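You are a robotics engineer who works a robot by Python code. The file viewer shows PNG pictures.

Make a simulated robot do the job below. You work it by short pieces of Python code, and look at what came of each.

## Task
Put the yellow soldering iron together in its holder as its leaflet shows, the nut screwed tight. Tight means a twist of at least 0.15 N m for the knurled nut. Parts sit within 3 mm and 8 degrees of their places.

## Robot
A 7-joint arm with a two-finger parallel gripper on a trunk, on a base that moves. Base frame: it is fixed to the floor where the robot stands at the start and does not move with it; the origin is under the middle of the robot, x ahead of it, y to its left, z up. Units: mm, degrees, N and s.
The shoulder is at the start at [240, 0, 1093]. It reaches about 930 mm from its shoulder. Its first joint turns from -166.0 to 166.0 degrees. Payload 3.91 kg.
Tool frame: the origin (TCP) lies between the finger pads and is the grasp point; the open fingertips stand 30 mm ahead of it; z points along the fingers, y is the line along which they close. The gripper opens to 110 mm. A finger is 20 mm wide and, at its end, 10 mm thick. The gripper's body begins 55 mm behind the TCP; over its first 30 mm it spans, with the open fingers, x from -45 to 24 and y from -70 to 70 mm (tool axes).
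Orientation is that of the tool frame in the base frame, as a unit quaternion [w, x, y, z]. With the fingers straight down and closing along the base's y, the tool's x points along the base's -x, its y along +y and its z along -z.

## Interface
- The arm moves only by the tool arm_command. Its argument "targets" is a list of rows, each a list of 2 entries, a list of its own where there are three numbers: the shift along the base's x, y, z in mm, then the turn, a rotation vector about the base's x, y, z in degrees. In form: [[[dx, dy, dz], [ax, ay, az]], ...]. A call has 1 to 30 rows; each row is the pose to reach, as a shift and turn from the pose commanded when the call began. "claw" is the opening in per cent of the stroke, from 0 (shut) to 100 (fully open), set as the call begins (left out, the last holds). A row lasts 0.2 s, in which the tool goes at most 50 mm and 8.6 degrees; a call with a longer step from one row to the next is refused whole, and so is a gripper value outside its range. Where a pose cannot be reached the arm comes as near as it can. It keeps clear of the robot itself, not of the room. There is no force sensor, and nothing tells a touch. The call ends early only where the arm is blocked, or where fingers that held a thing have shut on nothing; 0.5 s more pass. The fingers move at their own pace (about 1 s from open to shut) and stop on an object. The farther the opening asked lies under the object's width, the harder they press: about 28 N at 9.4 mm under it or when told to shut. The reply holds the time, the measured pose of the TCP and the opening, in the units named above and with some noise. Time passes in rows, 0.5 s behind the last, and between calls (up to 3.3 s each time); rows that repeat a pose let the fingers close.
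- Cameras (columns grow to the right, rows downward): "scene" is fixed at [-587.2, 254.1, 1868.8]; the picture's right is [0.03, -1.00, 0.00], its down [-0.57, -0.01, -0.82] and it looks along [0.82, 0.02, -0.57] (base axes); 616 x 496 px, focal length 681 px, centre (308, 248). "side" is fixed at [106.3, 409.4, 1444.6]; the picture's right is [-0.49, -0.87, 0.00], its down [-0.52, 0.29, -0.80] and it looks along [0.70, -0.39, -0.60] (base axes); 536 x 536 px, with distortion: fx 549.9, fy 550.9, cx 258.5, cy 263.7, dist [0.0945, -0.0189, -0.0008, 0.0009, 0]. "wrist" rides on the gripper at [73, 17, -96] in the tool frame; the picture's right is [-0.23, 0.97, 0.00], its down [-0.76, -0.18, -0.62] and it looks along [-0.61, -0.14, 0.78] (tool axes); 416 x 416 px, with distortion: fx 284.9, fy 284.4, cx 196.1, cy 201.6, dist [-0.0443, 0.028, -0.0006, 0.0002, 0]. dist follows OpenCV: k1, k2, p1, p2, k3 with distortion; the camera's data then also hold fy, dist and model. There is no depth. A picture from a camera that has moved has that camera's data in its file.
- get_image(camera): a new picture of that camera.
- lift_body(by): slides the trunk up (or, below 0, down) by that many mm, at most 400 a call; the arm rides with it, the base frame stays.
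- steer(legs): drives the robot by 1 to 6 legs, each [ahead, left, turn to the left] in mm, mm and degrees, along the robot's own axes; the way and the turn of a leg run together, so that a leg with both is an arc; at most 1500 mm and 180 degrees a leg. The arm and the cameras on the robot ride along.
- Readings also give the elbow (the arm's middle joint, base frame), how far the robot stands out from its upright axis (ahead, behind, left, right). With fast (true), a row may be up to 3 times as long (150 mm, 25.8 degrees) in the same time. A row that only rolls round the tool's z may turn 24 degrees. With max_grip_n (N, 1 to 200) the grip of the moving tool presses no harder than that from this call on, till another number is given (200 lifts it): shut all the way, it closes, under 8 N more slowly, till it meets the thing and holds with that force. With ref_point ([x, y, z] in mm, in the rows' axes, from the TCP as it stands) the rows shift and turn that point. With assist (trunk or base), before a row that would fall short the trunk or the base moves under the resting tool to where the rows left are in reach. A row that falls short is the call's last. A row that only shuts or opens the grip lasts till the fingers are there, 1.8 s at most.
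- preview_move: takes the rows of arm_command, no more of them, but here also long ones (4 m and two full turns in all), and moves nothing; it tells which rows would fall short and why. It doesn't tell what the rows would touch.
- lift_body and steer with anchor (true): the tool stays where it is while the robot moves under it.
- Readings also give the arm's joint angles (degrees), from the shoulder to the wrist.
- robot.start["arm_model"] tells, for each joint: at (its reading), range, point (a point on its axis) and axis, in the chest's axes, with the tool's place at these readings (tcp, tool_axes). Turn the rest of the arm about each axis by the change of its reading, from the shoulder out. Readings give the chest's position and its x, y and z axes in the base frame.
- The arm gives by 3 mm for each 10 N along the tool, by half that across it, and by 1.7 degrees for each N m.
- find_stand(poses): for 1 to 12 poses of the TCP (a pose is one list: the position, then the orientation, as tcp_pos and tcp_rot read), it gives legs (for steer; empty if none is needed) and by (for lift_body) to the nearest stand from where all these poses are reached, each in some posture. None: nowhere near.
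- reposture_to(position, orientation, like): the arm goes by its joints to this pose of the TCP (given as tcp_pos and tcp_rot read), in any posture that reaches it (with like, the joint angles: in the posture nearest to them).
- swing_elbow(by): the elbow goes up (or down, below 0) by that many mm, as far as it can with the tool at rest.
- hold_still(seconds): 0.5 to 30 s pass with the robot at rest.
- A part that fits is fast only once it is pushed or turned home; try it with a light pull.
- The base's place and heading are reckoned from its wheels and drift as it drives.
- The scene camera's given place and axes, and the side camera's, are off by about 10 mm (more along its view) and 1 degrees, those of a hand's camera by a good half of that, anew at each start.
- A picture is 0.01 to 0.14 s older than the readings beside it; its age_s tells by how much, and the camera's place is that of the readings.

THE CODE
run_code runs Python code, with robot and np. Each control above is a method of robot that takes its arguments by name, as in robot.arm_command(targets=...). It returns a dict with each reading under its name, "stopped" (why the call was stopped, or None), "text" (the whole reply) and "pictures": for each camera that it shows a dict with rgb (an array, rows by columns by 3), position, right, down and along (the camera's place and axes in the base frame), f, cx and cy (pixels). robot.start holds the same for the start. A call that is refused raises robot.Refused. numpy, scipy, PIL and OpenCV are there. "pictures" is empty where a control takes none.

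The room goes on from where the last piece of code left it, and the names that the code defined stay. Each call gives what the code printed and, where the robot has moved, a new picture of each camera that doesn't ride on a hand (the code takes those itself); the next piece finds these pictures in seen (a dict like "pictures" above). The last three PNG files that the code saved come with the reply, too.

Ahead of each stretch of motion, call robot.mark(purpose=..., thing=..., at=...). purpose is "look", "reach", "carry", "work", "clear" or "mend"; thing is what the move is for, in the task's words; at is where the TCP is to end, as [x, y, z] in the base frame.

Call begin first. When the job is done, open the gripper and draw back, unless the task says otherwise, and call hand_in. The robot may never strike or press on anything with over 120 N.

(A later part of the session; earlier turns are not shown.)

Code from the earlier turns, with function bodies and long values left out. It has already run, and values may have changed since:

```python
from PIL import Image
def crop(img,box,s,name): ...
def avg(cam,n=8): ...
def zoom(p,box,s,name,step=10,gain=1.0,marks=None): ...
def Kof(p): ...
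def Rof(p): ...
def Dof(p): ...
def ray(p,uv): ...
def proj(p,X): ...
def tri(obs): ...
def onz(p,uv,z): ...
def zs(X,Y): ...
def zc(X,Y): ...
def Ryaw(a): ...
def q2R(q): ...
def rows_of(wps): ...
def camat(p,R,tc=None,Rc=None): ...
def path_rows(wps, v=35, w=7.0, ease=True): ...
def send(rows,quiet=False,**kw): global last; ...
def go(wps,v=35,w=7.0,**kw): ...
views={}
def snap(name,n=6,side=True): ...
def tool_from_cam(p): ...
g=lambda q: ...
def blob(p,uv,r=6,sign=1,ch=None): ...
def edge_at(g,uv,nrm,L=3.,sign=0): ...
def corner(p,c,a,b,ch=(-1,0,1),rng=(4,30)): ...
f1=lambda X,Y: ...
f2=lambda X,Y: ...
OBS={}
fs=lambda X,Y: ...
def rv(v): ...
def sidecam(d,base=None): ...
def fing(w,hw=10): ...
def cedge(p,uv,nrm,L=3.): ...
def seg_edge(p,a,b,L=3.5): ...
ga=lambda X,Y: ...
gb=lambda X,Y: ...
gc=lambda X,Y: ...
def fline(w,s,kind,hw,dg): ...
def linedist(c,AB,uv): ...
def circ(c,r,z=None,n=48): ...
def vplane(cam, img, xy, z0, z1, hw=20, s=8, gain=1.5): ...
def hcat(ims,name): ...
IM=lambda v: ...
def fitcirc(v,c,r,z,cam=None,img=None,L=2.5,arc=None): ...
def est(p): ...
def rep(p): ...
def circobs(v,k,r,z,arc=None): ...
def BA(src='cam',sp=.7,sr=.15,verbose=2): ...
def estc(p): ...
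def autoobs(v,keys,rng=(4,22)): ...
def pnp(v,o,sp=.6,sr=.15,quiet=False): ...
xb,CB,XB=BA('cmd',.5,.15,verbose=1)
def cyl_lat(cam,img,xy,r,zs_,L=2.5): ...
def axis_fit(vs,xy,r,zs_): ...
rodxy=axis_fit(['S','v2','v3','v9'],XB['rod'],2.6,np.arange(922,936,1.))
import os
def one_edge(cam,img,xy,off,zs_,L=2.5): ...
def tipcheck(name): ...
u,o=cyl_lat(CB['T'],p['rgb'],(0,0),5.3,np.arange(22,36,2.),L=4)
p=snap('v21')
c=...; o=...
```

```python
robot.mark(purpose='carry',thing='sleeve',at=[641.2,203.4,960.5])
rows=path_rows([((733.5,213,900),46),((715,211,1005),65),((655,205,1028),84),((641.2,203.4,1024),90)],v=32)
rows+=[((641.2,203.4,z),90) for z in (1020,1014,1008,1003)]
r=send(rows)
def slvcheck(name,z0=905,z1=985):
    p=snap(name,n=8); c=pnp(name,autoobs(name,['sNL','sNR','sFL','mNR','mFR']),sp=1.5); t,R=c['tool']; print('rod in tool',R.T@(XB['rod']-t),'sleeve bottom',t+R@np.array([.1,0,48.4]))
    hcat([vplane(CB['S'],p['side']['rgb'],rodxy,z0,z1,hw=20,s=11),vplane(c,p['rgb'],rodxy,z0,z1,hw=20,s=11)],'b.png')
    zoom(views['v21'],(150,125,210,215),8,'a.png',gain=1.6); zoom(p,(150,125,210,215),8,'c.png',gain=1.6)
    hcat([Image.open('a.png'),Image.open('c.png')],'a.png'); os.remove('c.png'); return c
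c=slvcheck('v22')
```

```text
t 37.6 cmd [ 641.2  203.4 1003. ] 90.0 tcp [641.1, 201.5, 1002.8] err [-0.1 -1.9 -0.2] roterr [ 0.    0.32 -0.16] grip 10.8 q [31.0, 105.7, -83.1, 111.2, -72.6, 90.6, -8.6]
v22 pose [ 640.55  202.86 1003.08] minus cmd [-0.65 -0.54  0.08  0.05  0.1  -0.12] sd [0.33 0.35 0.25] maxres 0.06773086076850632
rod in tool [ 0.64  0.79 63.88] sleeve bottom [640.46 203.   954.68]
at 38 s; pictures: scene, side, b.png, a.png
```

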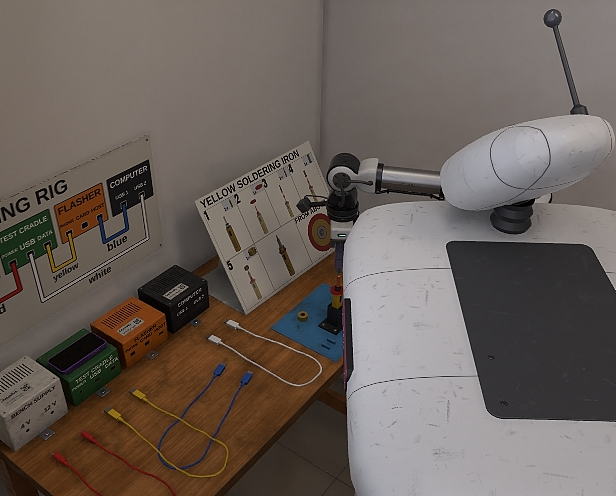

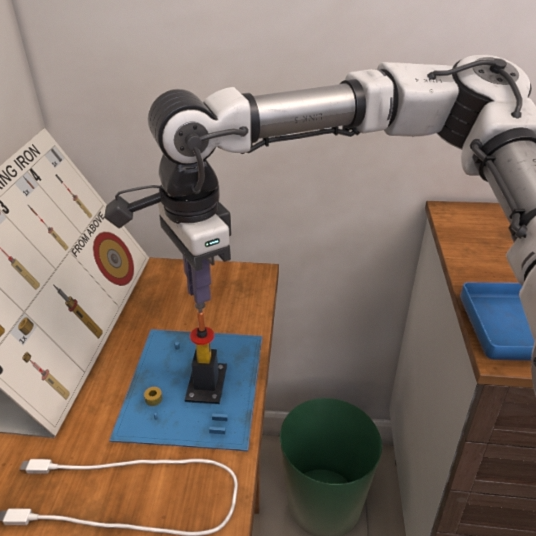

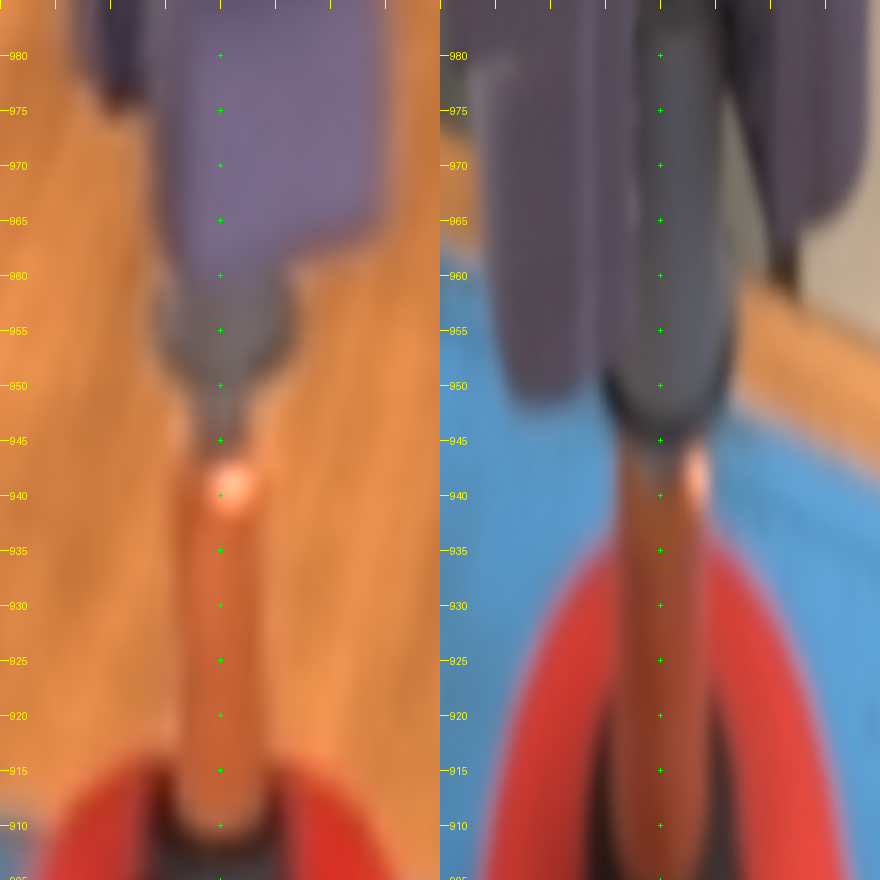

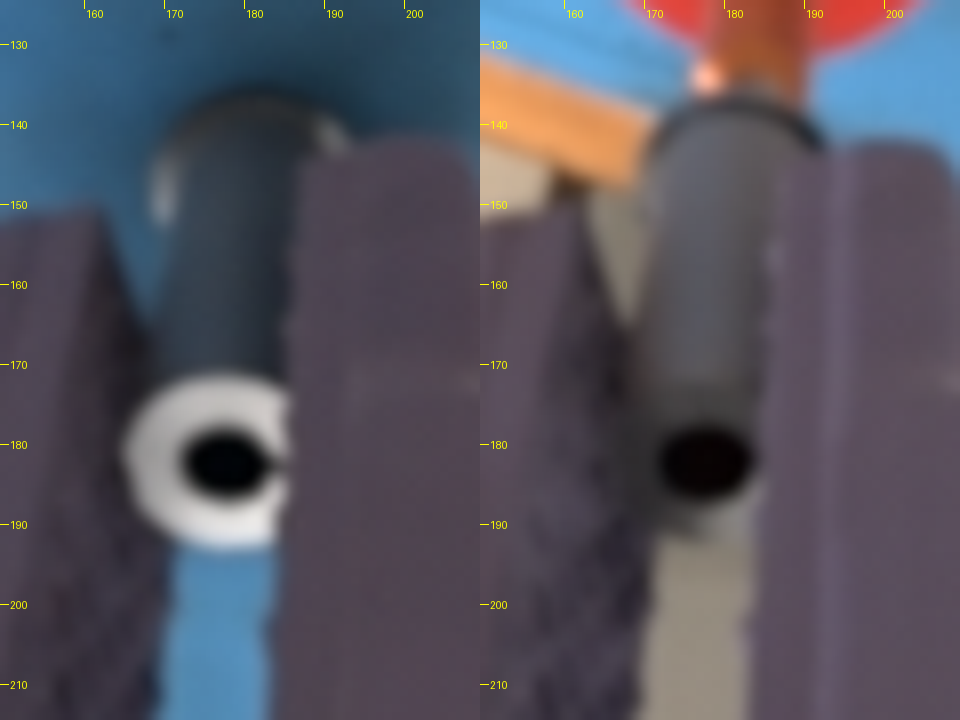

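```python
r=go([((641.7,203.8,998),90),((641.7,203.8,985),90)],v=5)
c=slvcheck('v23')
```

```text
t 38.8 cmd [641.7 203.8 985. ] 90.0 tcp [642.1, 203.0, 985.2] err [ 0.4 -0.8  0.2] roterr [-0.08  0.24 -0.16] grip 10.8 q [31.0, 104.6, -84.9, 112.0, -74.3, 89.2, -8.3]
v23 pose [640.91 202.96 985.14] minus cmd [-0.79 -0.84  0.14  0.09  0.06 -0.11] sd [0.28 0.32 0.24] maxres 0.200414001094245
rod in tool [ 0.53  0.37 45.93] sleeve bottom [640.86 203.13 936.74]
at 39 s; pictures: scene, side, b.png, a.png
```

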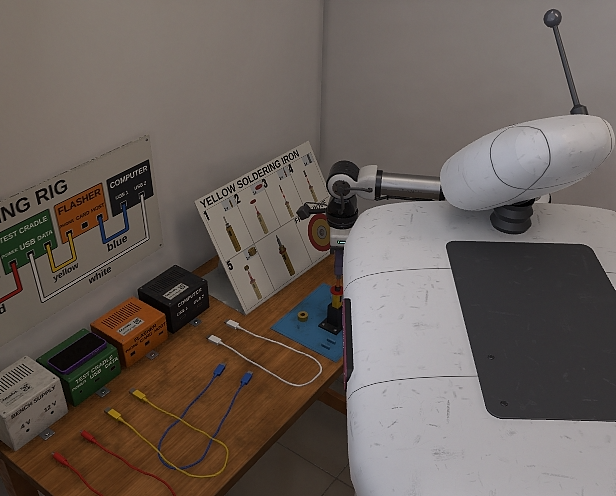

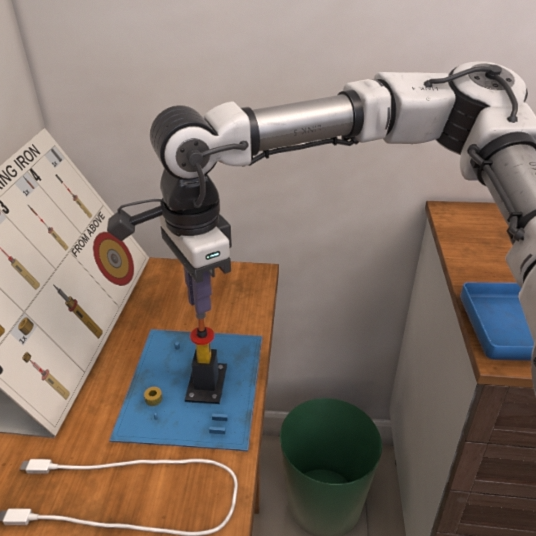

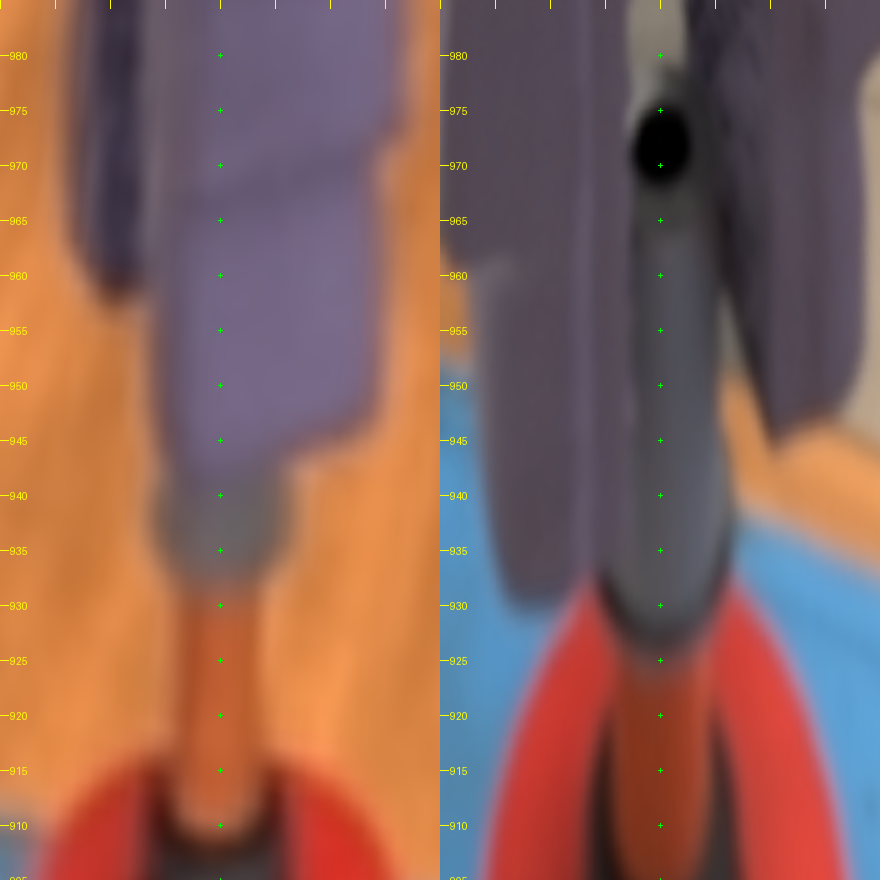

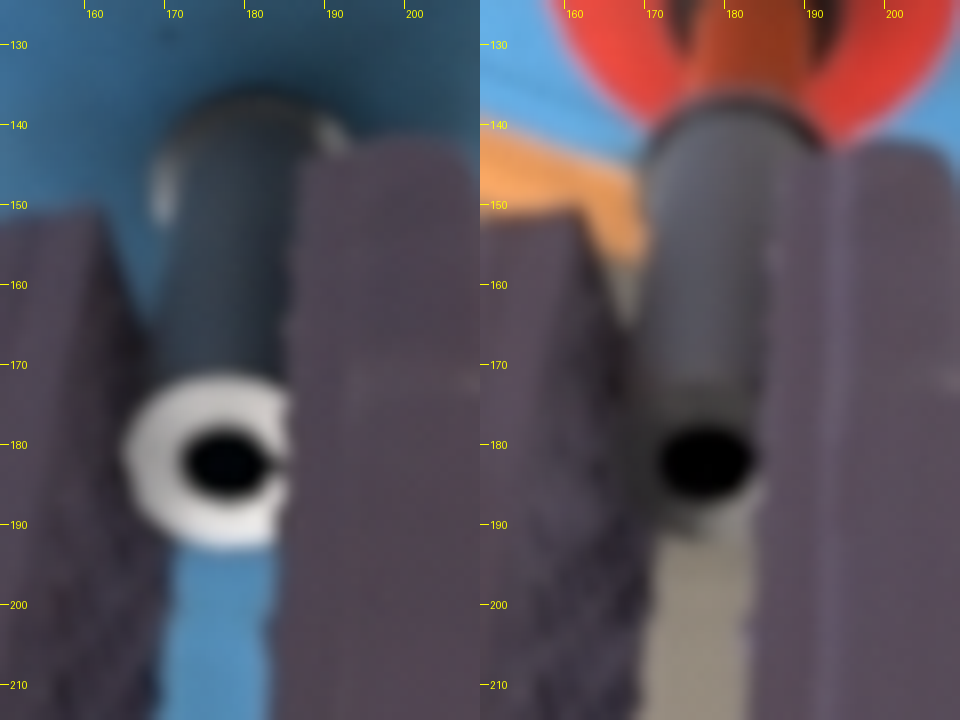

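```python
robot.mark(purpose='work',thing='sleeve',at=[641.3,203.5,960.5])
r=go([((641.6,203.9,958),90)],v=6)
c=slvcheck('v24',890,970)
```

```text
t 40.2 cmd [641.6 203.9 958. ] 90.0 tcp [641.2, 202.5, 960.3] err [-0.4 -1.4  2.3] roterr [-0.08  0.24 -0.16] grip 10.8 q [30.8, 103.0, -87.5, 113.0, -76.9, 87.2, -7.7]
v24 pose [640.77 202.28 959.79] minus cmd [-0.83 -1.62  1.79  0.22 -0.01 -0.11] sd [0.25 0.29 0.26] maxres 0.23305149749677412
rod in tool [ 1.19  0.46 20.59] sleeve bottom [640.77 202.57 911.39]
at 40 s; pictures: scene, side, b.png, a.png
```

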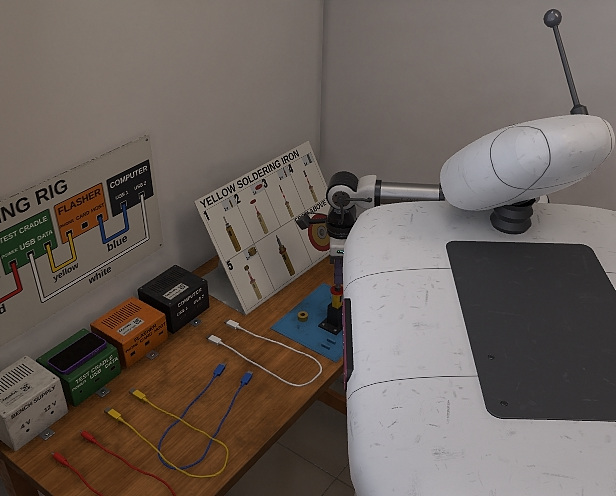

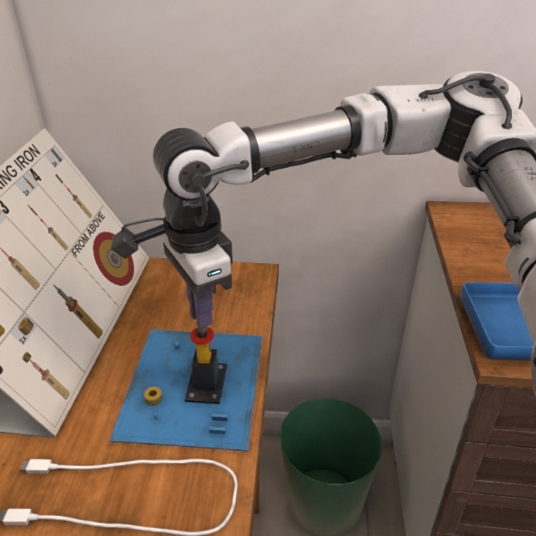

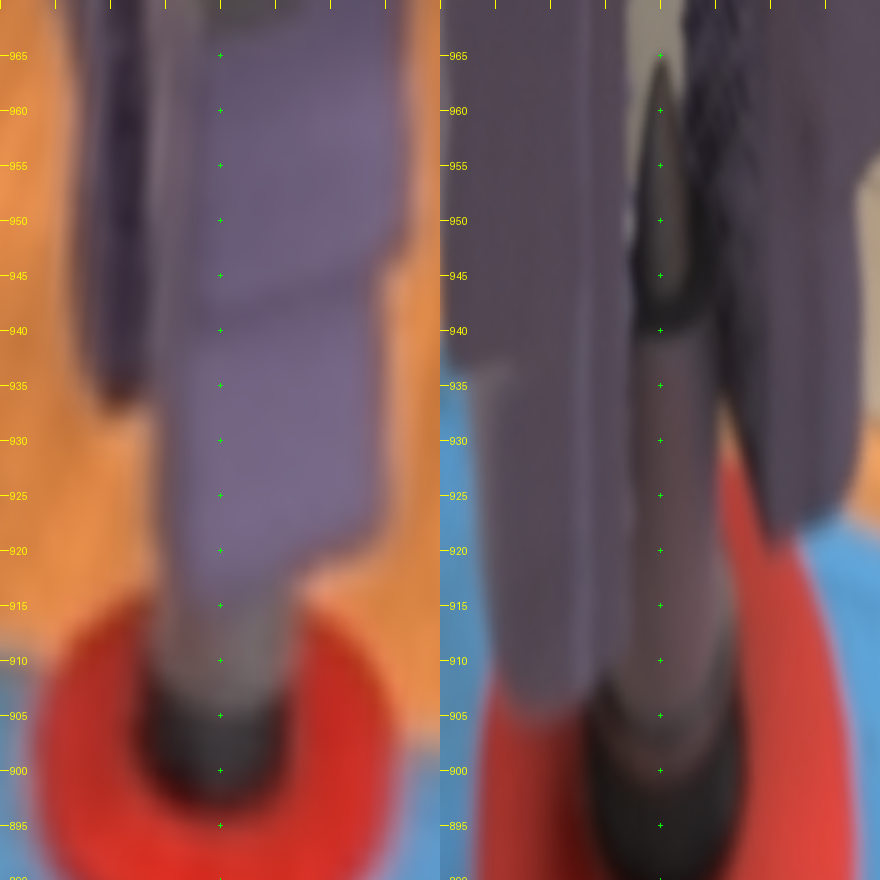

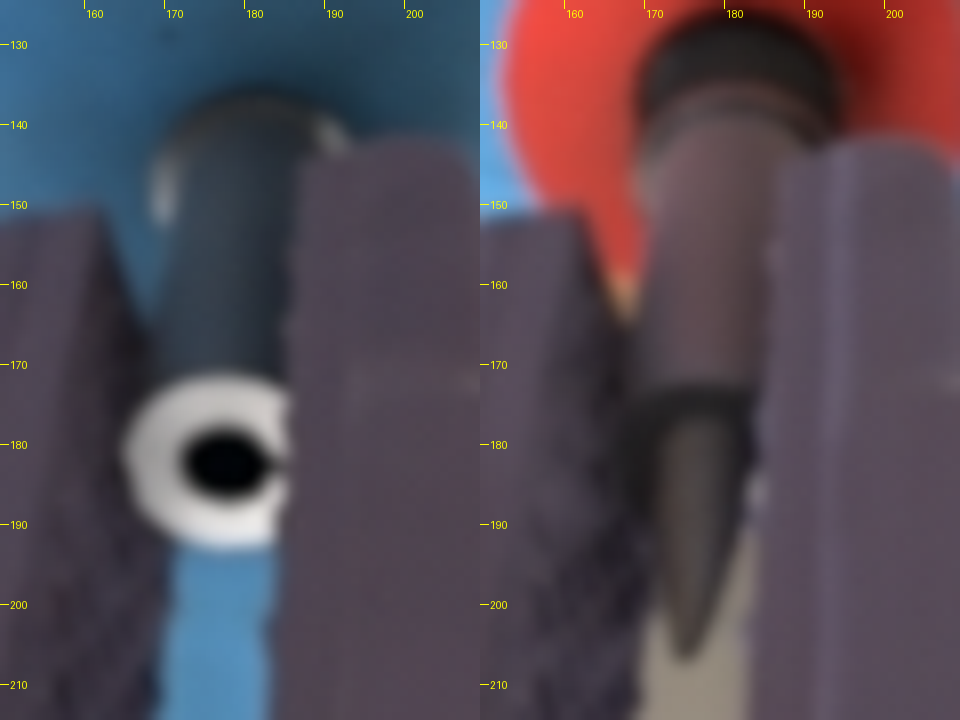

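```python
robot.mark(purpose='clear',thing='sleeve',at=[641.4,203.7,1000])
r=send([((641.5,203.8,960),90)],claw=31)
robot.mark(purpose='reach',thing='knurled nut',at=[652.2,283.7,835.5])
r=go([((641.5,212,985),90),((645,255,985),92),((651.5,282,925),97),((652.2,283.7,856),100)],v=30)
p=snap('v25'); rep(p)
zoom(p,(0,0,416,300),2.6,'a.png',step=20,marks=[proj(estc(p),X) for X in XB.values()])
hcat([vplane(CB['S'],p['side']['rgb'],rodxy,880,975,hw=22,s=10)],'b.png')
print(fitcirc('v25',(0,0),12.5,41.5,cam=CB['T'],L=4),fitcirc('v25',(0,0),5.6,41.5,cam=CB['T'],L=4))
```

```text
t 41.1 cmd [641.5 203.8 960. ] 90.0 tcp [641.1, 202.5, 960.2] err [-0.4 -1.3  0.2] roterr [-0.08  0.24 -0.16] grip 33.8 q [30.9, 103.0, -87.5, 113.1, -76.9, 87.2, -7.7]
t 43.2 cmd [652.2 283.7 856. ] 100.0 tcp [651.9, 282.9, 857.0] err [-0.3 -0.8  1. ] roterr [-0.01  0.16 -0.18] grip 33.8 q [16.5, 95.3, -98.9, 103.3, -86.6, 80.2, -13.7]
  cam-tool [651.4  283.   855.49] minus cmd [-0.8  -0.7  -0.51] rot [-0.04  0.4  -0.12]
[-1.09  0.11 25.18  0.22 72.  ] [-1.16  0.04 11.22  0.05 72.  ]
at 43 s; pictures: scene, side, a.png, b.png
```

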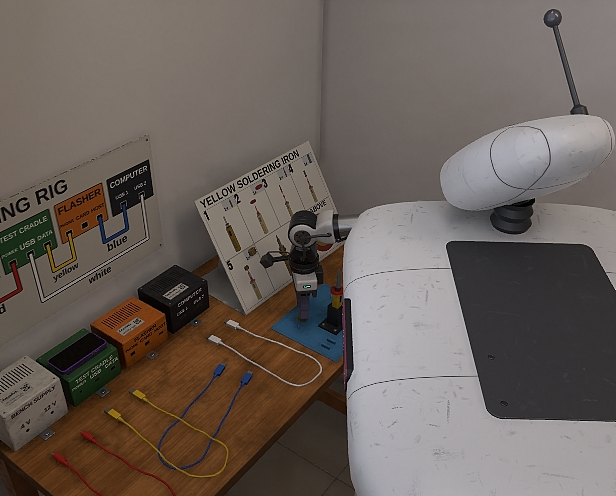

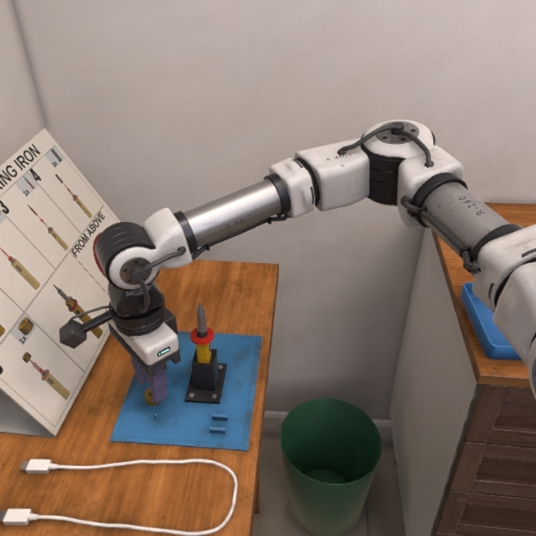

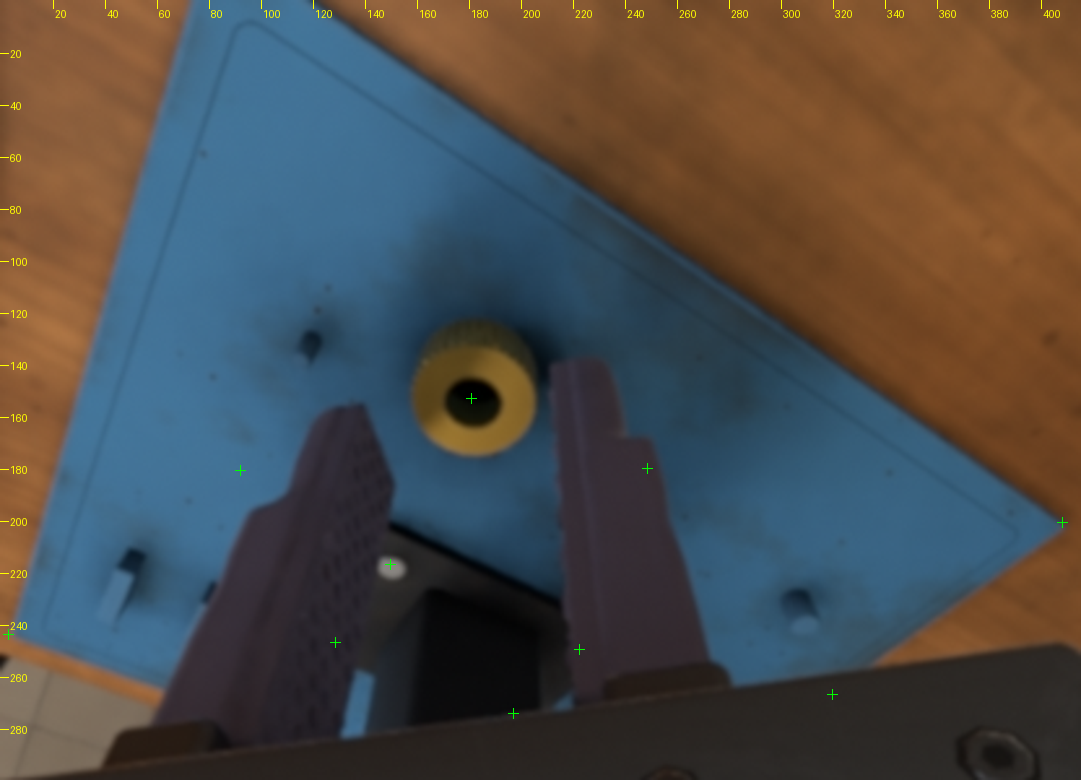

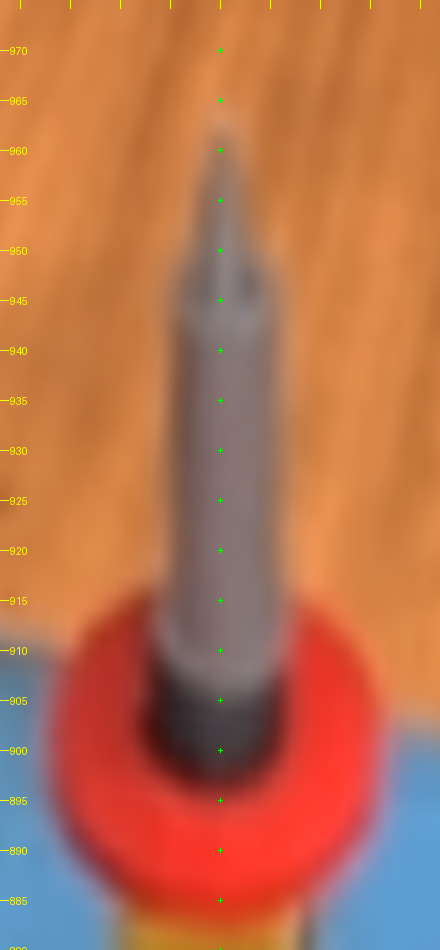

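```python
r=go([((652.3,283.4,835.5),100)],v=11)
p=snap('v26'); rep(p)
zoom(p,(0,0,416,300),2.6,'a.png',step=20,marks=[proj(estc(p),X) for X in XB.values()])
o=autoobs('v25',['sNL','mNR','mFL']); c25=pnp('v25',o,sp=1)
f=fitcirc('v25',XB['nut'],5.6,814.5,cam=c25); o['nut']=proj(c25,[f[0],f[1],814.5])[0]; OBS['v25']=o; print(f)
print(fitcirc('v26',(0,0),12.5,21,cam=CB['T'],L=4),fitcirc('v26',(0,0),5.6,21,cam=CB['T'],L=4))
```

```text
t 44.2 cmd [652.3 283.4 835.5] 100.0 tcp [651.3, 281.8, 835.2] err [-1.  -1.6 -0.3] roterr [ 0.07  0.09 -0.18] grip 33.8 q [16.3, 93.8, -100.7, 103.1, -88.4, 78.7, -13.6]
  cam-tool [652.98 281.53 834.55] minus cmd [ 0.68 -1.87 -0.95] rot [-0.02  0.32 -0.09]
v25 pose [652.01 284.04 855.01] minus cmd [-0.19  0.34 -0.99 -0.14  0.16 -0.1 ] sd [0.11 0.15 0.18] maxres 0.2064556534680264
[652.23 283.35  11.15   0.04  72.  ]
[-0.2   0.01 25.28  0.28 72.  ] [-0.32  0.03 11.29  0.05 72.  ]
at 44 s; pictures: scene, side, a.png
```

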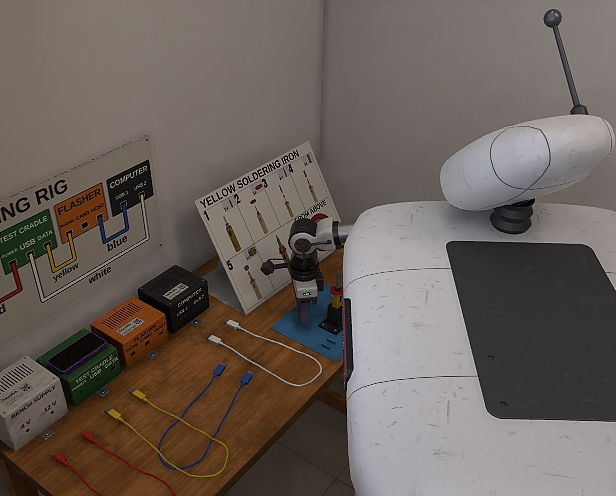

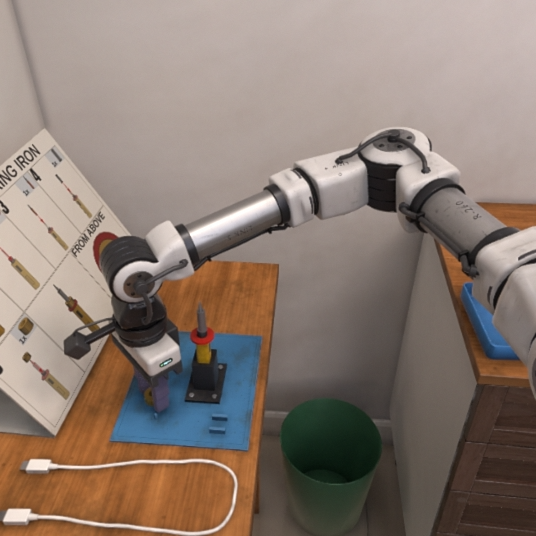

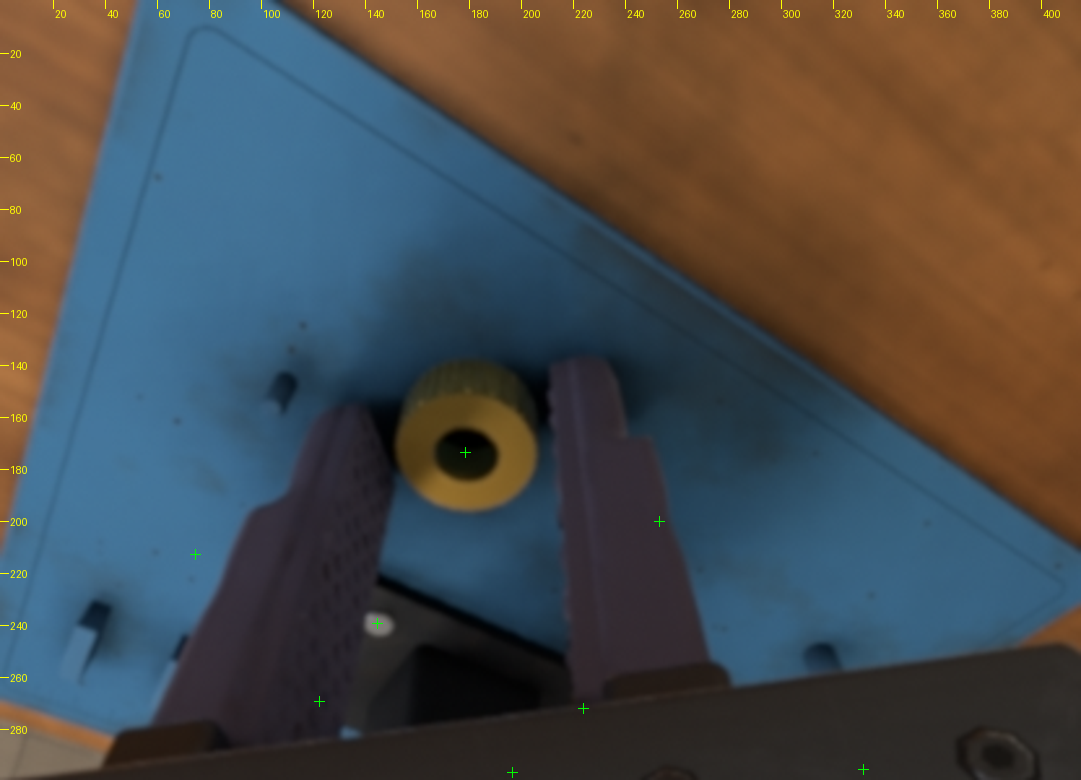

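```python
r=send([((652.3,283.4,835.5),100)],claw=0,max_grip_n=15)
p=snap('v27'); rep(p)
print(fitcirc('v27',(0,0),5.6,20.5,cam=CB['T'],L=3))
zoom(p,(135,120,225,215),10,'a.png',gain=2,marks=[proj(CB['T'],circ((0,0),12.5,z)) for z in (20.5,34)])
wps=[((652.3,283,880),108),((650,270,975),155),((644,225,1008),205),((641.3,203.4,1005),240)]
pv=robot.preview_move(targets=rows_of(wps+[((641.3,203.4,945),240),((641.3,203.4,943),150),((641.3,203.4,941),60),((641.3,203.4,939),-30),((641.3,203.4,938),-80)]))
print(pv['text'])
```

```text
t 45.4 cmd [652.3 283.4 835.5] 100.0 tcp [651.4, 281.8, 835.3] err [-0.9 -1.6 -0.2] roterr [ 0.07  0.09 -0.18] grip 23.7 q [16.3, 93.8, -100.7, 103.1, -88.4, 78.7, -13.6]
  cam-tool [653.01 281.65 834.63] minus cmd [ 0.71 -1.75 -0.87] rot [-0.01  0.3  -0.09]
[-0.08 -0.27 11.33  0.03 72.  ]
every row is in reach
at 45 s; pictures: scene, side, a.png
```

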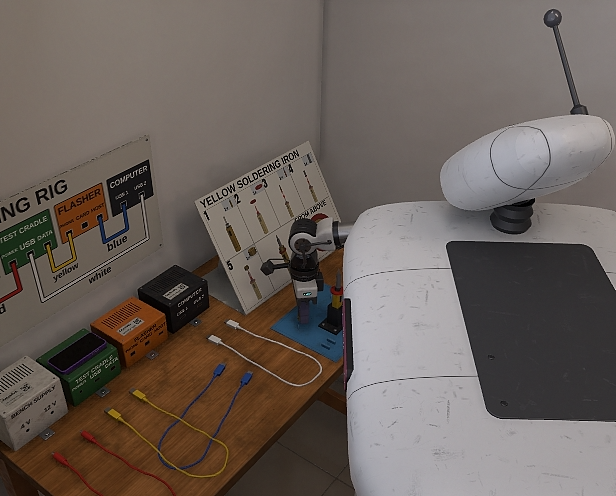

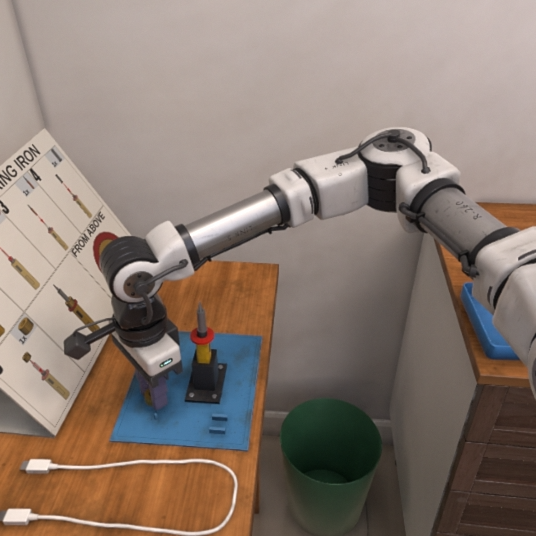

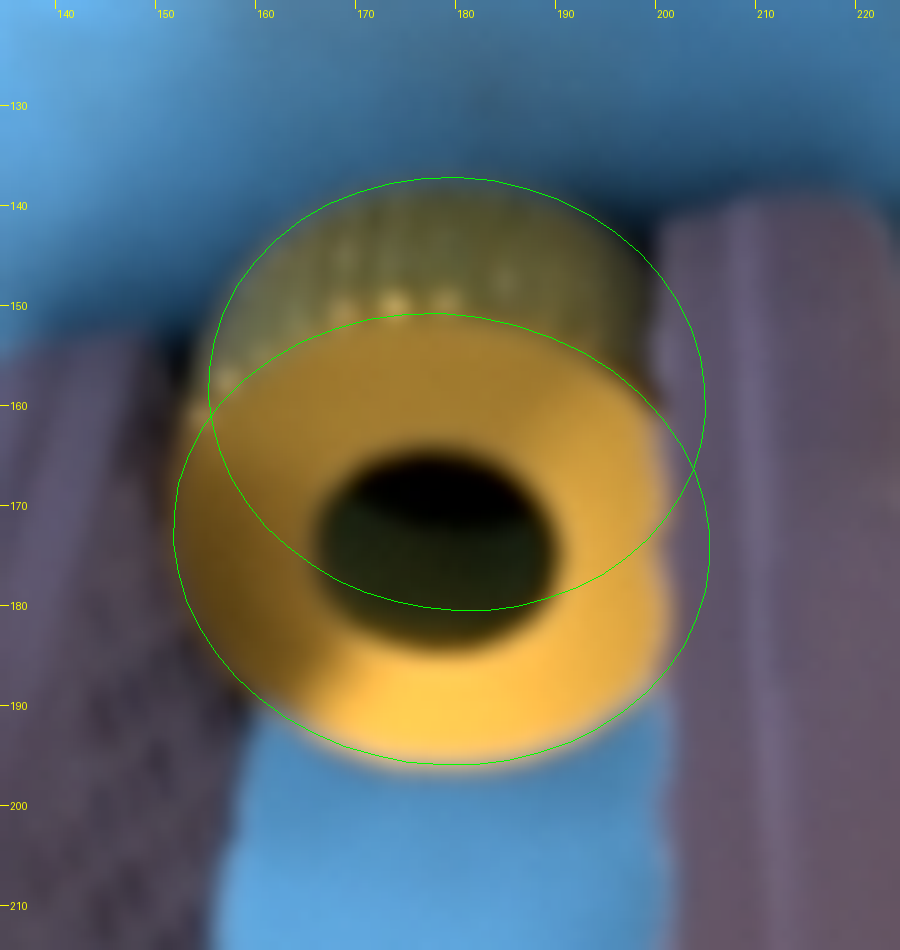

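```python
robot.mark(purpose='carry',thing='knurled nut',at=[641.3,203.4,942])
rows=path_rows(wps,v=32,w=7.8)+[((641.3,203.4,z),240) for z in (1000,992,985)]
print(len(rows)); r=send(rows)
p=snap('v28'); rep(p); print(r['text'])
zoom(p,(0,0,416,300),2.6,'a.png',step=20,marks=[proj(estc(p),X) for X in XB.values()])
hcat([vplane(CB['S'],p['side']['rgb'],rodxy,890,985,hw=22,s=10),vplane(estc(p),p['rgb'],rodxy,890,985,hw=22,s=10)],'b.png')
```

```text
23
t 50.4 cmd [641.3 203.4 985. ] 240.0 tcp [639.5, 203.1, 986.4] err [-1.8 -0.3  1.4] roterr [-0.11  0.2  -0.25] grip 23.7 q [29.6, 95.6, -78.9, 112.1, -80.4, 98.3, -156.1]
  cam-tool [640.93 202.62 985.38] minus cmd [-0.37 -0.78  0.38] rot [-0.15  0.09 -0.16]
time_s: 50.4
tcp_pos: [639.5, 203.1, 986.4]
tcp_rot: [-0.002, -0.498, 0.867, 0.0]
grip_width: 23.7
joint angles: [29.6, 95.6, -78.9, 112.1, -80.4, 98.3, -156.1]
elbow: [568.8, -145.8, 1136.9]
joints allow a turn about the tool's z of: [330.0, -10.0]
trunk travel left (down, up): [-608.0, 74.0]
robot x, y, heading: [-0.7, -1.7, -0.2]
stands out: [702.0, 340.0, 340.0, 340.0]
chest position: [139.7, 0.3, 1092.6]
chest axes: [[1.0, 0.0, -0.0001], [0.0, 1.0, 0.0], [0.0001, 0.0, 1.0]]
at 50 s; pictures: scene, side, a.png, b.png
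```

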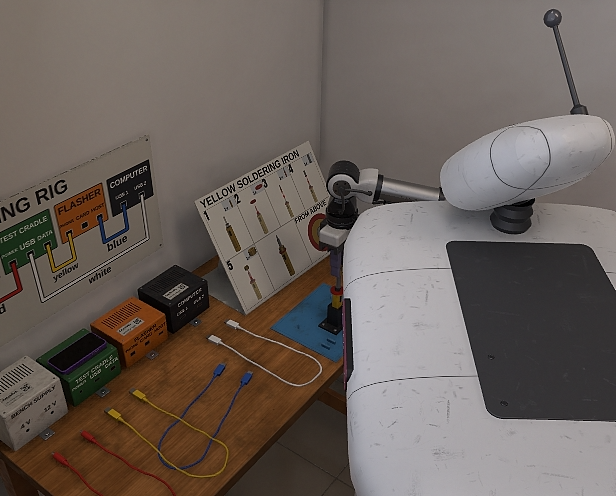

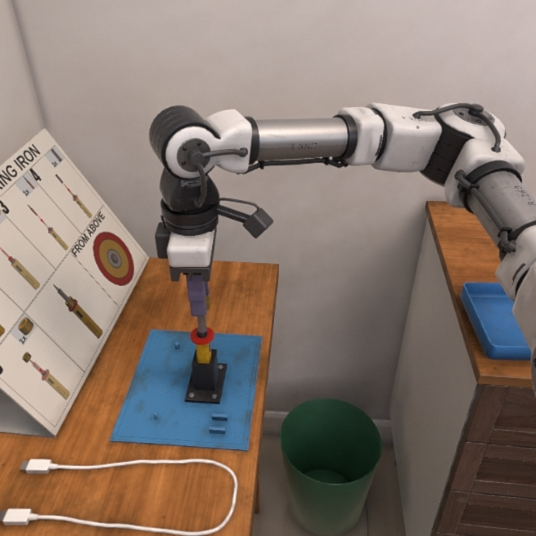

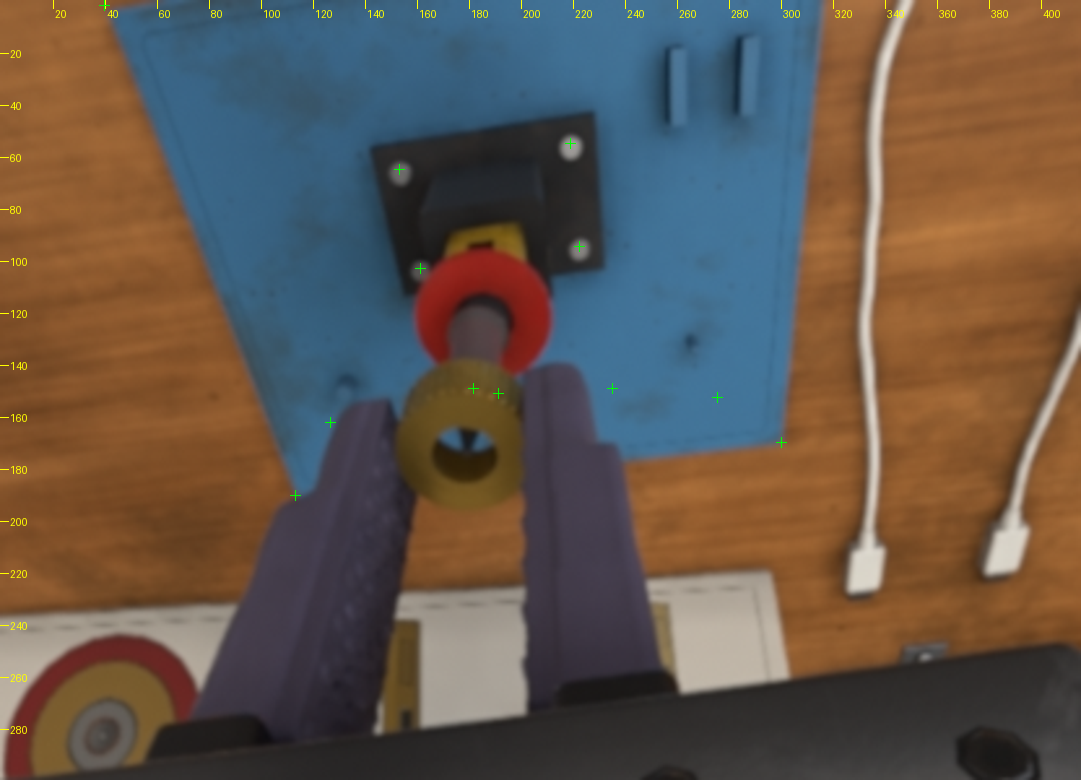

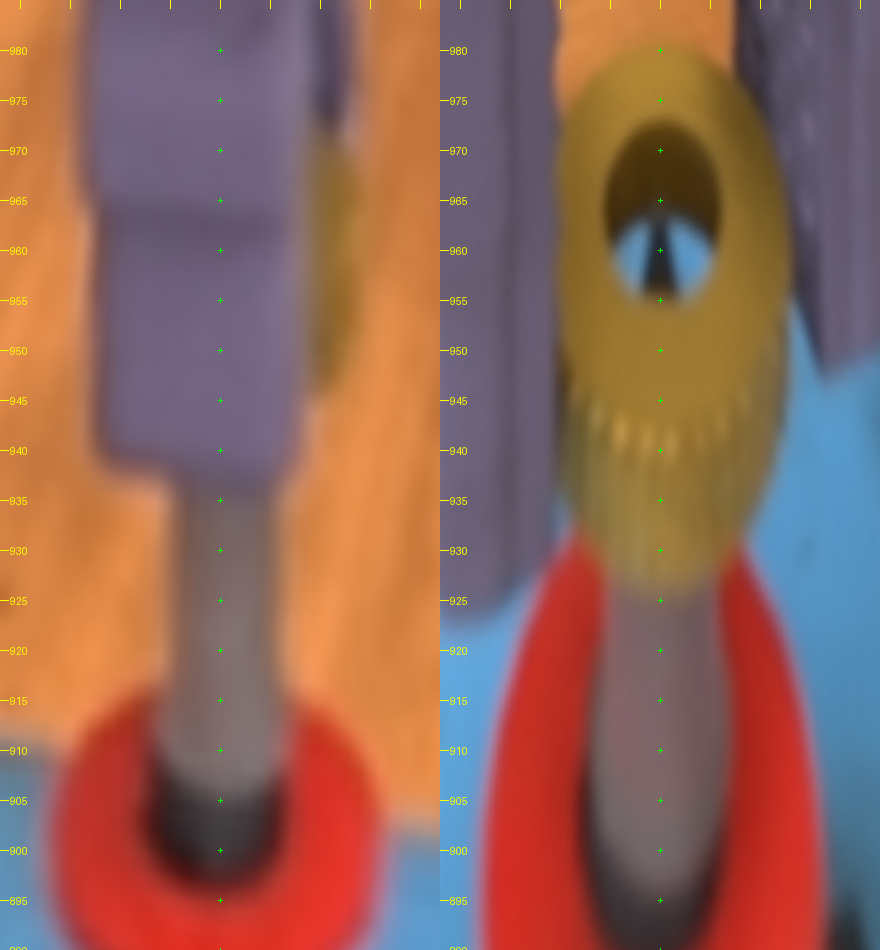

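```python
K2=['sNL','sNR','sFR','mNL','mFR']
OBS['v28']=autoobs('v28',K2,rng=(4,18))
c=pnp('v28',OBS['v28'],sp=1.5); t,R=c['tool']; print('nut hole',t+R@np.array([-.08,-.27,20.5]),rodxy)
xb_old,XB_old=xb.copy(),dict(XB)
xb,CB,XB=BA('cmd',.6,.15,verbose=1)
print(XB['rod'],XB['nut'],XB['mNL'])
rodxy=axis_fit(['S','v2','v3','v9'],XB['rod'],2.6,np.arange(922,936,1.)); print('rod',rodxy)
nh=fitcirc('v28',(0,0),5.6,20.5,cam=CB['T'],L=3); print(nh, fitcirc('v27',(0,0),5.6,20.5,cam=CB['T'],L=3))
t,R=CB['v28']['tool']; print('nut hole',t+R@np.r_[nh[:2],20.5])
print('sleeve side',np.median(cyl_lat(CB['S'],views['v25']['side']['rgb'],rodxy,5.5,np.arange(925,942,2.))[1],0))
print('sleeve wrist',cyl_lat(CB['v28'],views['v28']['rgb'],rodxy,5.5,np.arange(922,927,2.)))
```

```text
v28 pose [640.78 201.59 983.54] minus cmd [-0.52 -1.81 -1.46  0.36 -0.12  0.1 ] sd [0.48 0.42 0.22] maxres 3.136627792444436
nut hole [641.1  201.66 963.05] [641.23 203.49]
cmd cost 91.95573740138138 179 he [-3.73  7.97  4.97  0.53 -0.02 -0.33] [0.26 0.21 0.38 0.06 0.08 0.07] 
side [ 1.55  2.01 -5.18  0.03 -0.68 -0.38] finger [-0.42  0.56]
v0 est-cam [0.78 0.56 0.5 ] [ 0.11 -0.03 -0.02] est-cmd [ 0.08 -0.03  0.03] [-0.   -0.03 -0.02] est-tcp [ 0.08 -0.33  0.23]
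v1 est-cam [-0.95  0.72 -0.89] [-0.07 -0.06 -0.07] est-cmd [-0.39  0.31  0.35] [-0.21  0.13  0.21] est-tcp [ 0.91  0.21 -1.35]
v2 est-cam [ 0.1   0.44 -0.34] [ 0.11  0.   -0.01] est-cmd [0.88 0.86 0.16] [-0.14 -0.01 -0.04] est-tcp [ 0.18 -1.64 -0.14]
v3 est-cam [ 0.16 -0.14  0.23] [ 0.09 -0.12 -0.02] est-cmd [-0.29 -0.67 -0.15] [ 0.21 -0.21 -0.05] est-tcp [-0.99  0.23 -0.45]
v4 est-cam [ 1.5  -0.58 -1.26] [ 0.05 -0.22 -0.02] est-cmd [ 0.11 -0.42 -0.3 ] [ 0.08 -0.05  0.16] est-tcp [-0.99 -0.02  0.2 ]
v5 est-cam [ 0.68  0.16 -0.19] [-0.14 -0.27  0.21] est-cmd [-0.25  0.68 -0.44] [-0.04  0.01 -0.12] est-tcp [-0.45  1.38 -0.74]
v6 est-cam [-0.98  0.39 -0.33] [-0.04 -0.14  0.12] est-cmd [ 0.17 -0.26  0.9 ] [-0.07  0.03 -0.1 ] est-tcp [-0.83  0.64  0.  ]
v8 est-cam [ 0.84  0.84 -0.13] [-0.07 -0.06  0.  ] est-cmd [-0.09  0.41  0.25] [ 0.02 -0.08 -0.12] est-tcp [0.51 0.71 0.05]
v9 est-cam [0.96 0.9  0.43] [-0.04 -0.03 -0.04] est-cmd [0.56 0.2  0.02] [ 0.01 -0.12 -0.16] est-tcp [ 0.26  0.9  -0.98]
v12 est-cam [1.19 0.12 0.09] [-0.01 -0.02  0.09] est-cmd [-0.43 -0.39  0.86] [-0.11  0.09  0.22] est-tcp [0.47 0.21 0.66]
v25 est-cam [ 0.7   0.82 -0.19] [-0.01 -0.28  0.04] est-cmd [-0.1   0.12 -0.7 ] [-0.05  0.12 -0.08] est-tcp [ 0.2   0.92 -1.7 ]
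v28 est-cam [ 0.28 -0.02 -1.3 ] [ 0.19 -0.16  0.35] est-cmd [-0.09 -0.8  -0.92] [ 0.04 -0.07  0.19] est-tcp [ 1.71 -0.5  -2.32]
[641.35 203.88 939.71] [652.38 283.65 815.38] [617.14 360.56 801.25]
S [-0.36 -0.93] [928.5    0.15   4.83] 0.04 14
v2 [-0.92 -0.4 ] [928.5    0.06   5.21] 0.04 14
v3 [-0.94  0.33] [928.5   -0.04   5.37] 0.03 14
v9 [-0.86  0.5 ] [928.5   -0.04   4.78] 0.08 14
 res [-0.01  0.01  0.01 -0.02]
rod [641.33 203.74]
[-0.   -0.19 11.69  0.1  72.  ] [-0.08 -0.28 11.34  0.03 72.  ]
nut hole [641.4  202.52 963.58]
sleeve side [933.     0.53  11.37]
sleeve wrist (array([ 0.66, -0.76]), array([[922.  ,   0.68,  11.47],
       [924.  ,   0.68,  11.48],
       [926.  ,   0.52,  11.51]]))
at 50 s; pictures: none, as the robot has not moved
```

```python
xb,XB=xb_old,XB_old
K2=['sNL','sNR','sFR','mNL']
o=autoobs('v28',K2,rng=(4,40)); 
p=views['v28']
def line_fit(p,a,b,ch=(-1,0,1)):
    g=p['rgb']@np.array(ch,float); a=np.array(a); d=np.array(b)-a; D=np.linalg.norm(d); d/=D; n=np.array([-d[1],d[0]])
    E=[edge_at(g,a+d*t,n,4)[0] for t in np.arange(0,D)]; E=np.array([x for x in E if x is not None]); m=E.mean(0); nn=np.linalg.svd(E-m)[2][1]; return nn,nn@m
def isect(l1,l2): return np.linalg.solve([l1[0],l2[0]],[l1[1],l2[1]])
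o['mFL']=isect(line_fit(p,f2(215,285),f2(290,480)),line_fit(p,f2(635,459),f2(770,444)))
OBS['v28']=o
xb,CB,XB=BA('cmd',.6,.15,verbose=1)
print({k:(proj(CB['v28'],XB[k])[0]-o[k]) for k in o})
print(XB['rod'],XB['nut'],XB['mNL'])
rodxy=axis_fit(['S','v2','v3','v9'],XB['rod'],2.6,np.arange(922,936,1.)); print('rod',rodxy)
nh=fitcirc('v28',(0,0),5.6,20.2,cam=CB['T'],L=3); print(nh, fitcirc('v27',(0,0),5.6,20.2,cam=CB['T'],L=3))
t,R=CB['v28']['tool']; print('nut hole',t+R@np.r_[nh[:2],20.2])
print('sleeve side',np.median(cyl_lat(CB['S'],views['v25']['side']['rgb'],rodxy,5.5,np.arange(925,942,2.))[1],0))
print('sleeve wrist',cyl_lat(CB['v28'],views['v28']['rgb'],rodxy,5.5,np.arange(922,927,2.)))
print('nut right edge side',one_edge(CB['S'],p['side']['rgb'],rodxy,13.5,np.arange(952,964,2.)))
```

```text
cmd cost 50.19238447814037 179 he [-3.95  8.01  4.91  0.54  0.08 -0.31] [0.26 0.2  0.38 0.06 0.08 0.07] 
side [ 1.53  0.51 -5.26  0.12 -0.67 -0.32] finger [-0.41  0.54]
v0 est-cam [0.85 0.72 0.61] [ 0.2  -0.08 -0.01] est-cmd [0.15 0.13 0.15] [ 0.08 -0.08 -0.01] est-tcp [ 0.15 -0.17  0.35]
v1 est-cam [-0.97  0.48 -1.19] [ 0.   -0.14 -0.03] est-cmd [-0.4   0.07  0.05] [-0.13  0.05  0.25] est-tcp [ 0.9  -0.03 -1.65]
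v2 est-cam [ 0.05  0.25 -0.37] [ 0.15 -0.04  0.05] est-cmd [0.83 0.67 0.13] [-0.1  -0.04  0.02] est-tcp [ 0.13 -1.83 -0.17]
v3 est-cam [ 0.23 -0.2   0.14] [ 0.09 -0.08  0.02] est-cmd [-0.21 -0.74 -0.23] [ 0.22 -0.16 -0.01] est-tcp [-0.91  0.16 -0.53]
v4 est-cam [ 1.44 -0.61 -1.45] [ 0.06 -0.19 -0.03] est-cmd [ 0.05 -0.45 -0.49] [ 0.08 -0.01  0.15] est-tcp [-1.05 -0.05  0.01]
v5 est-cam [ 0.71  0.31 -0.21] [-0.14 -0.26  0.25] est-cmd [-0.22  0.82 -0.46] [-0.03  0.02 -0.08] est-tcp [-0.42  1.52 -0.76]
v6 est-cam [-0.91  0.56 -0.38] [-0.03 -0.13  0.16] est-cmd [ 0.24 -0.09  0.86] [-0.05  0.05 -0.06] est-tcp [-0.76  0.81 -0.04]
v8 est-cam [ 0.86  0.57 -0.26] [-0.02 -0.02  0.04] est-cmd [-0.06  0.14  0.12] [ 0.07 -0.04 -0.08] est-tcp [ 0.54  0.44 -0.08]
v9 est-cam [1.01 0.79 0.26] [-0.02  0.03 -0.01] est-cmd [ 0.61  0.1  -0.15] [ 0.03 -0.07 -0.13] est-tcp [ 0.31  0.8  -1.15]
v12 est-cam [ 1.17  0.2  -0.05] [-0.03 -0.02  0.06] est-cmd [-0.45 -0.31  0.71] [-0.14  0.09  0.18] est-tcp [0.45 0.29 0.51]
v25 est-cam [ 0.66  1.01 -0.23] [-0.03 -0.27  0.07] est-cmd [-0.14  0.31 -0.74] [-0.08  0.13 -0.05] est-tcp [ 0.16  1.11 -1.74]
v28 est-cam [ 0.13  0.15 -0.22] [ 0.08 -0.06  0.01] est-cmd [-0.24 -0.63  0.16] [-0.07  0.03 -0.15] est-tcp [ 1.56 -0.33 -1.24]
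{'sNL': array([ 0.05, -0.04]), 'sNR': array([ 0.02, -0.06]), 'sFR': array([-0.03,  0.04]), 'mNL': array([-0.04,  0.06]), 'mFL': array([-0.03, -0.01])}
[641.38 203.71 939.42] [652.32 283.76 815.16] [617.19 360.69 801.2 ]
S [-0.36 -0.93] [928.5    0.05   4.81] 0.04 14
v2 [-0.92 -0.4 ] [928.5    0.06   5.22] 0.04 14
v3 [-0.94  0.33] [928.5   -0.03   5.36] 0.03 14
v9 [-0.86  0.5 ] [928.5   -0.04   4.8 ] 0.06 14
 res [ 0.02 -0.02  0.01  0.01]
rod [641.37 203.64]
[ 0.19 -0.11 11.65  0.1  72.  ] [ 0.11 -0.19 11.3   0.03 72.  ]
nut hole [641.05 202.53 964.96]
sleeve side [933.     0.51  11.36]
sleeve wrist (array([ 0.65, -0.76]), array([[922.  ,   0.47,  11.63],
       [924.  ,   0.48,  11.6 ],
       [926.  ,   0.43,  11.68]]))
nut right edge side [13.67 13.88 13.86 13.7  12.63 12.75]
at 50 s; pictures: none, as the robot has not moved
```

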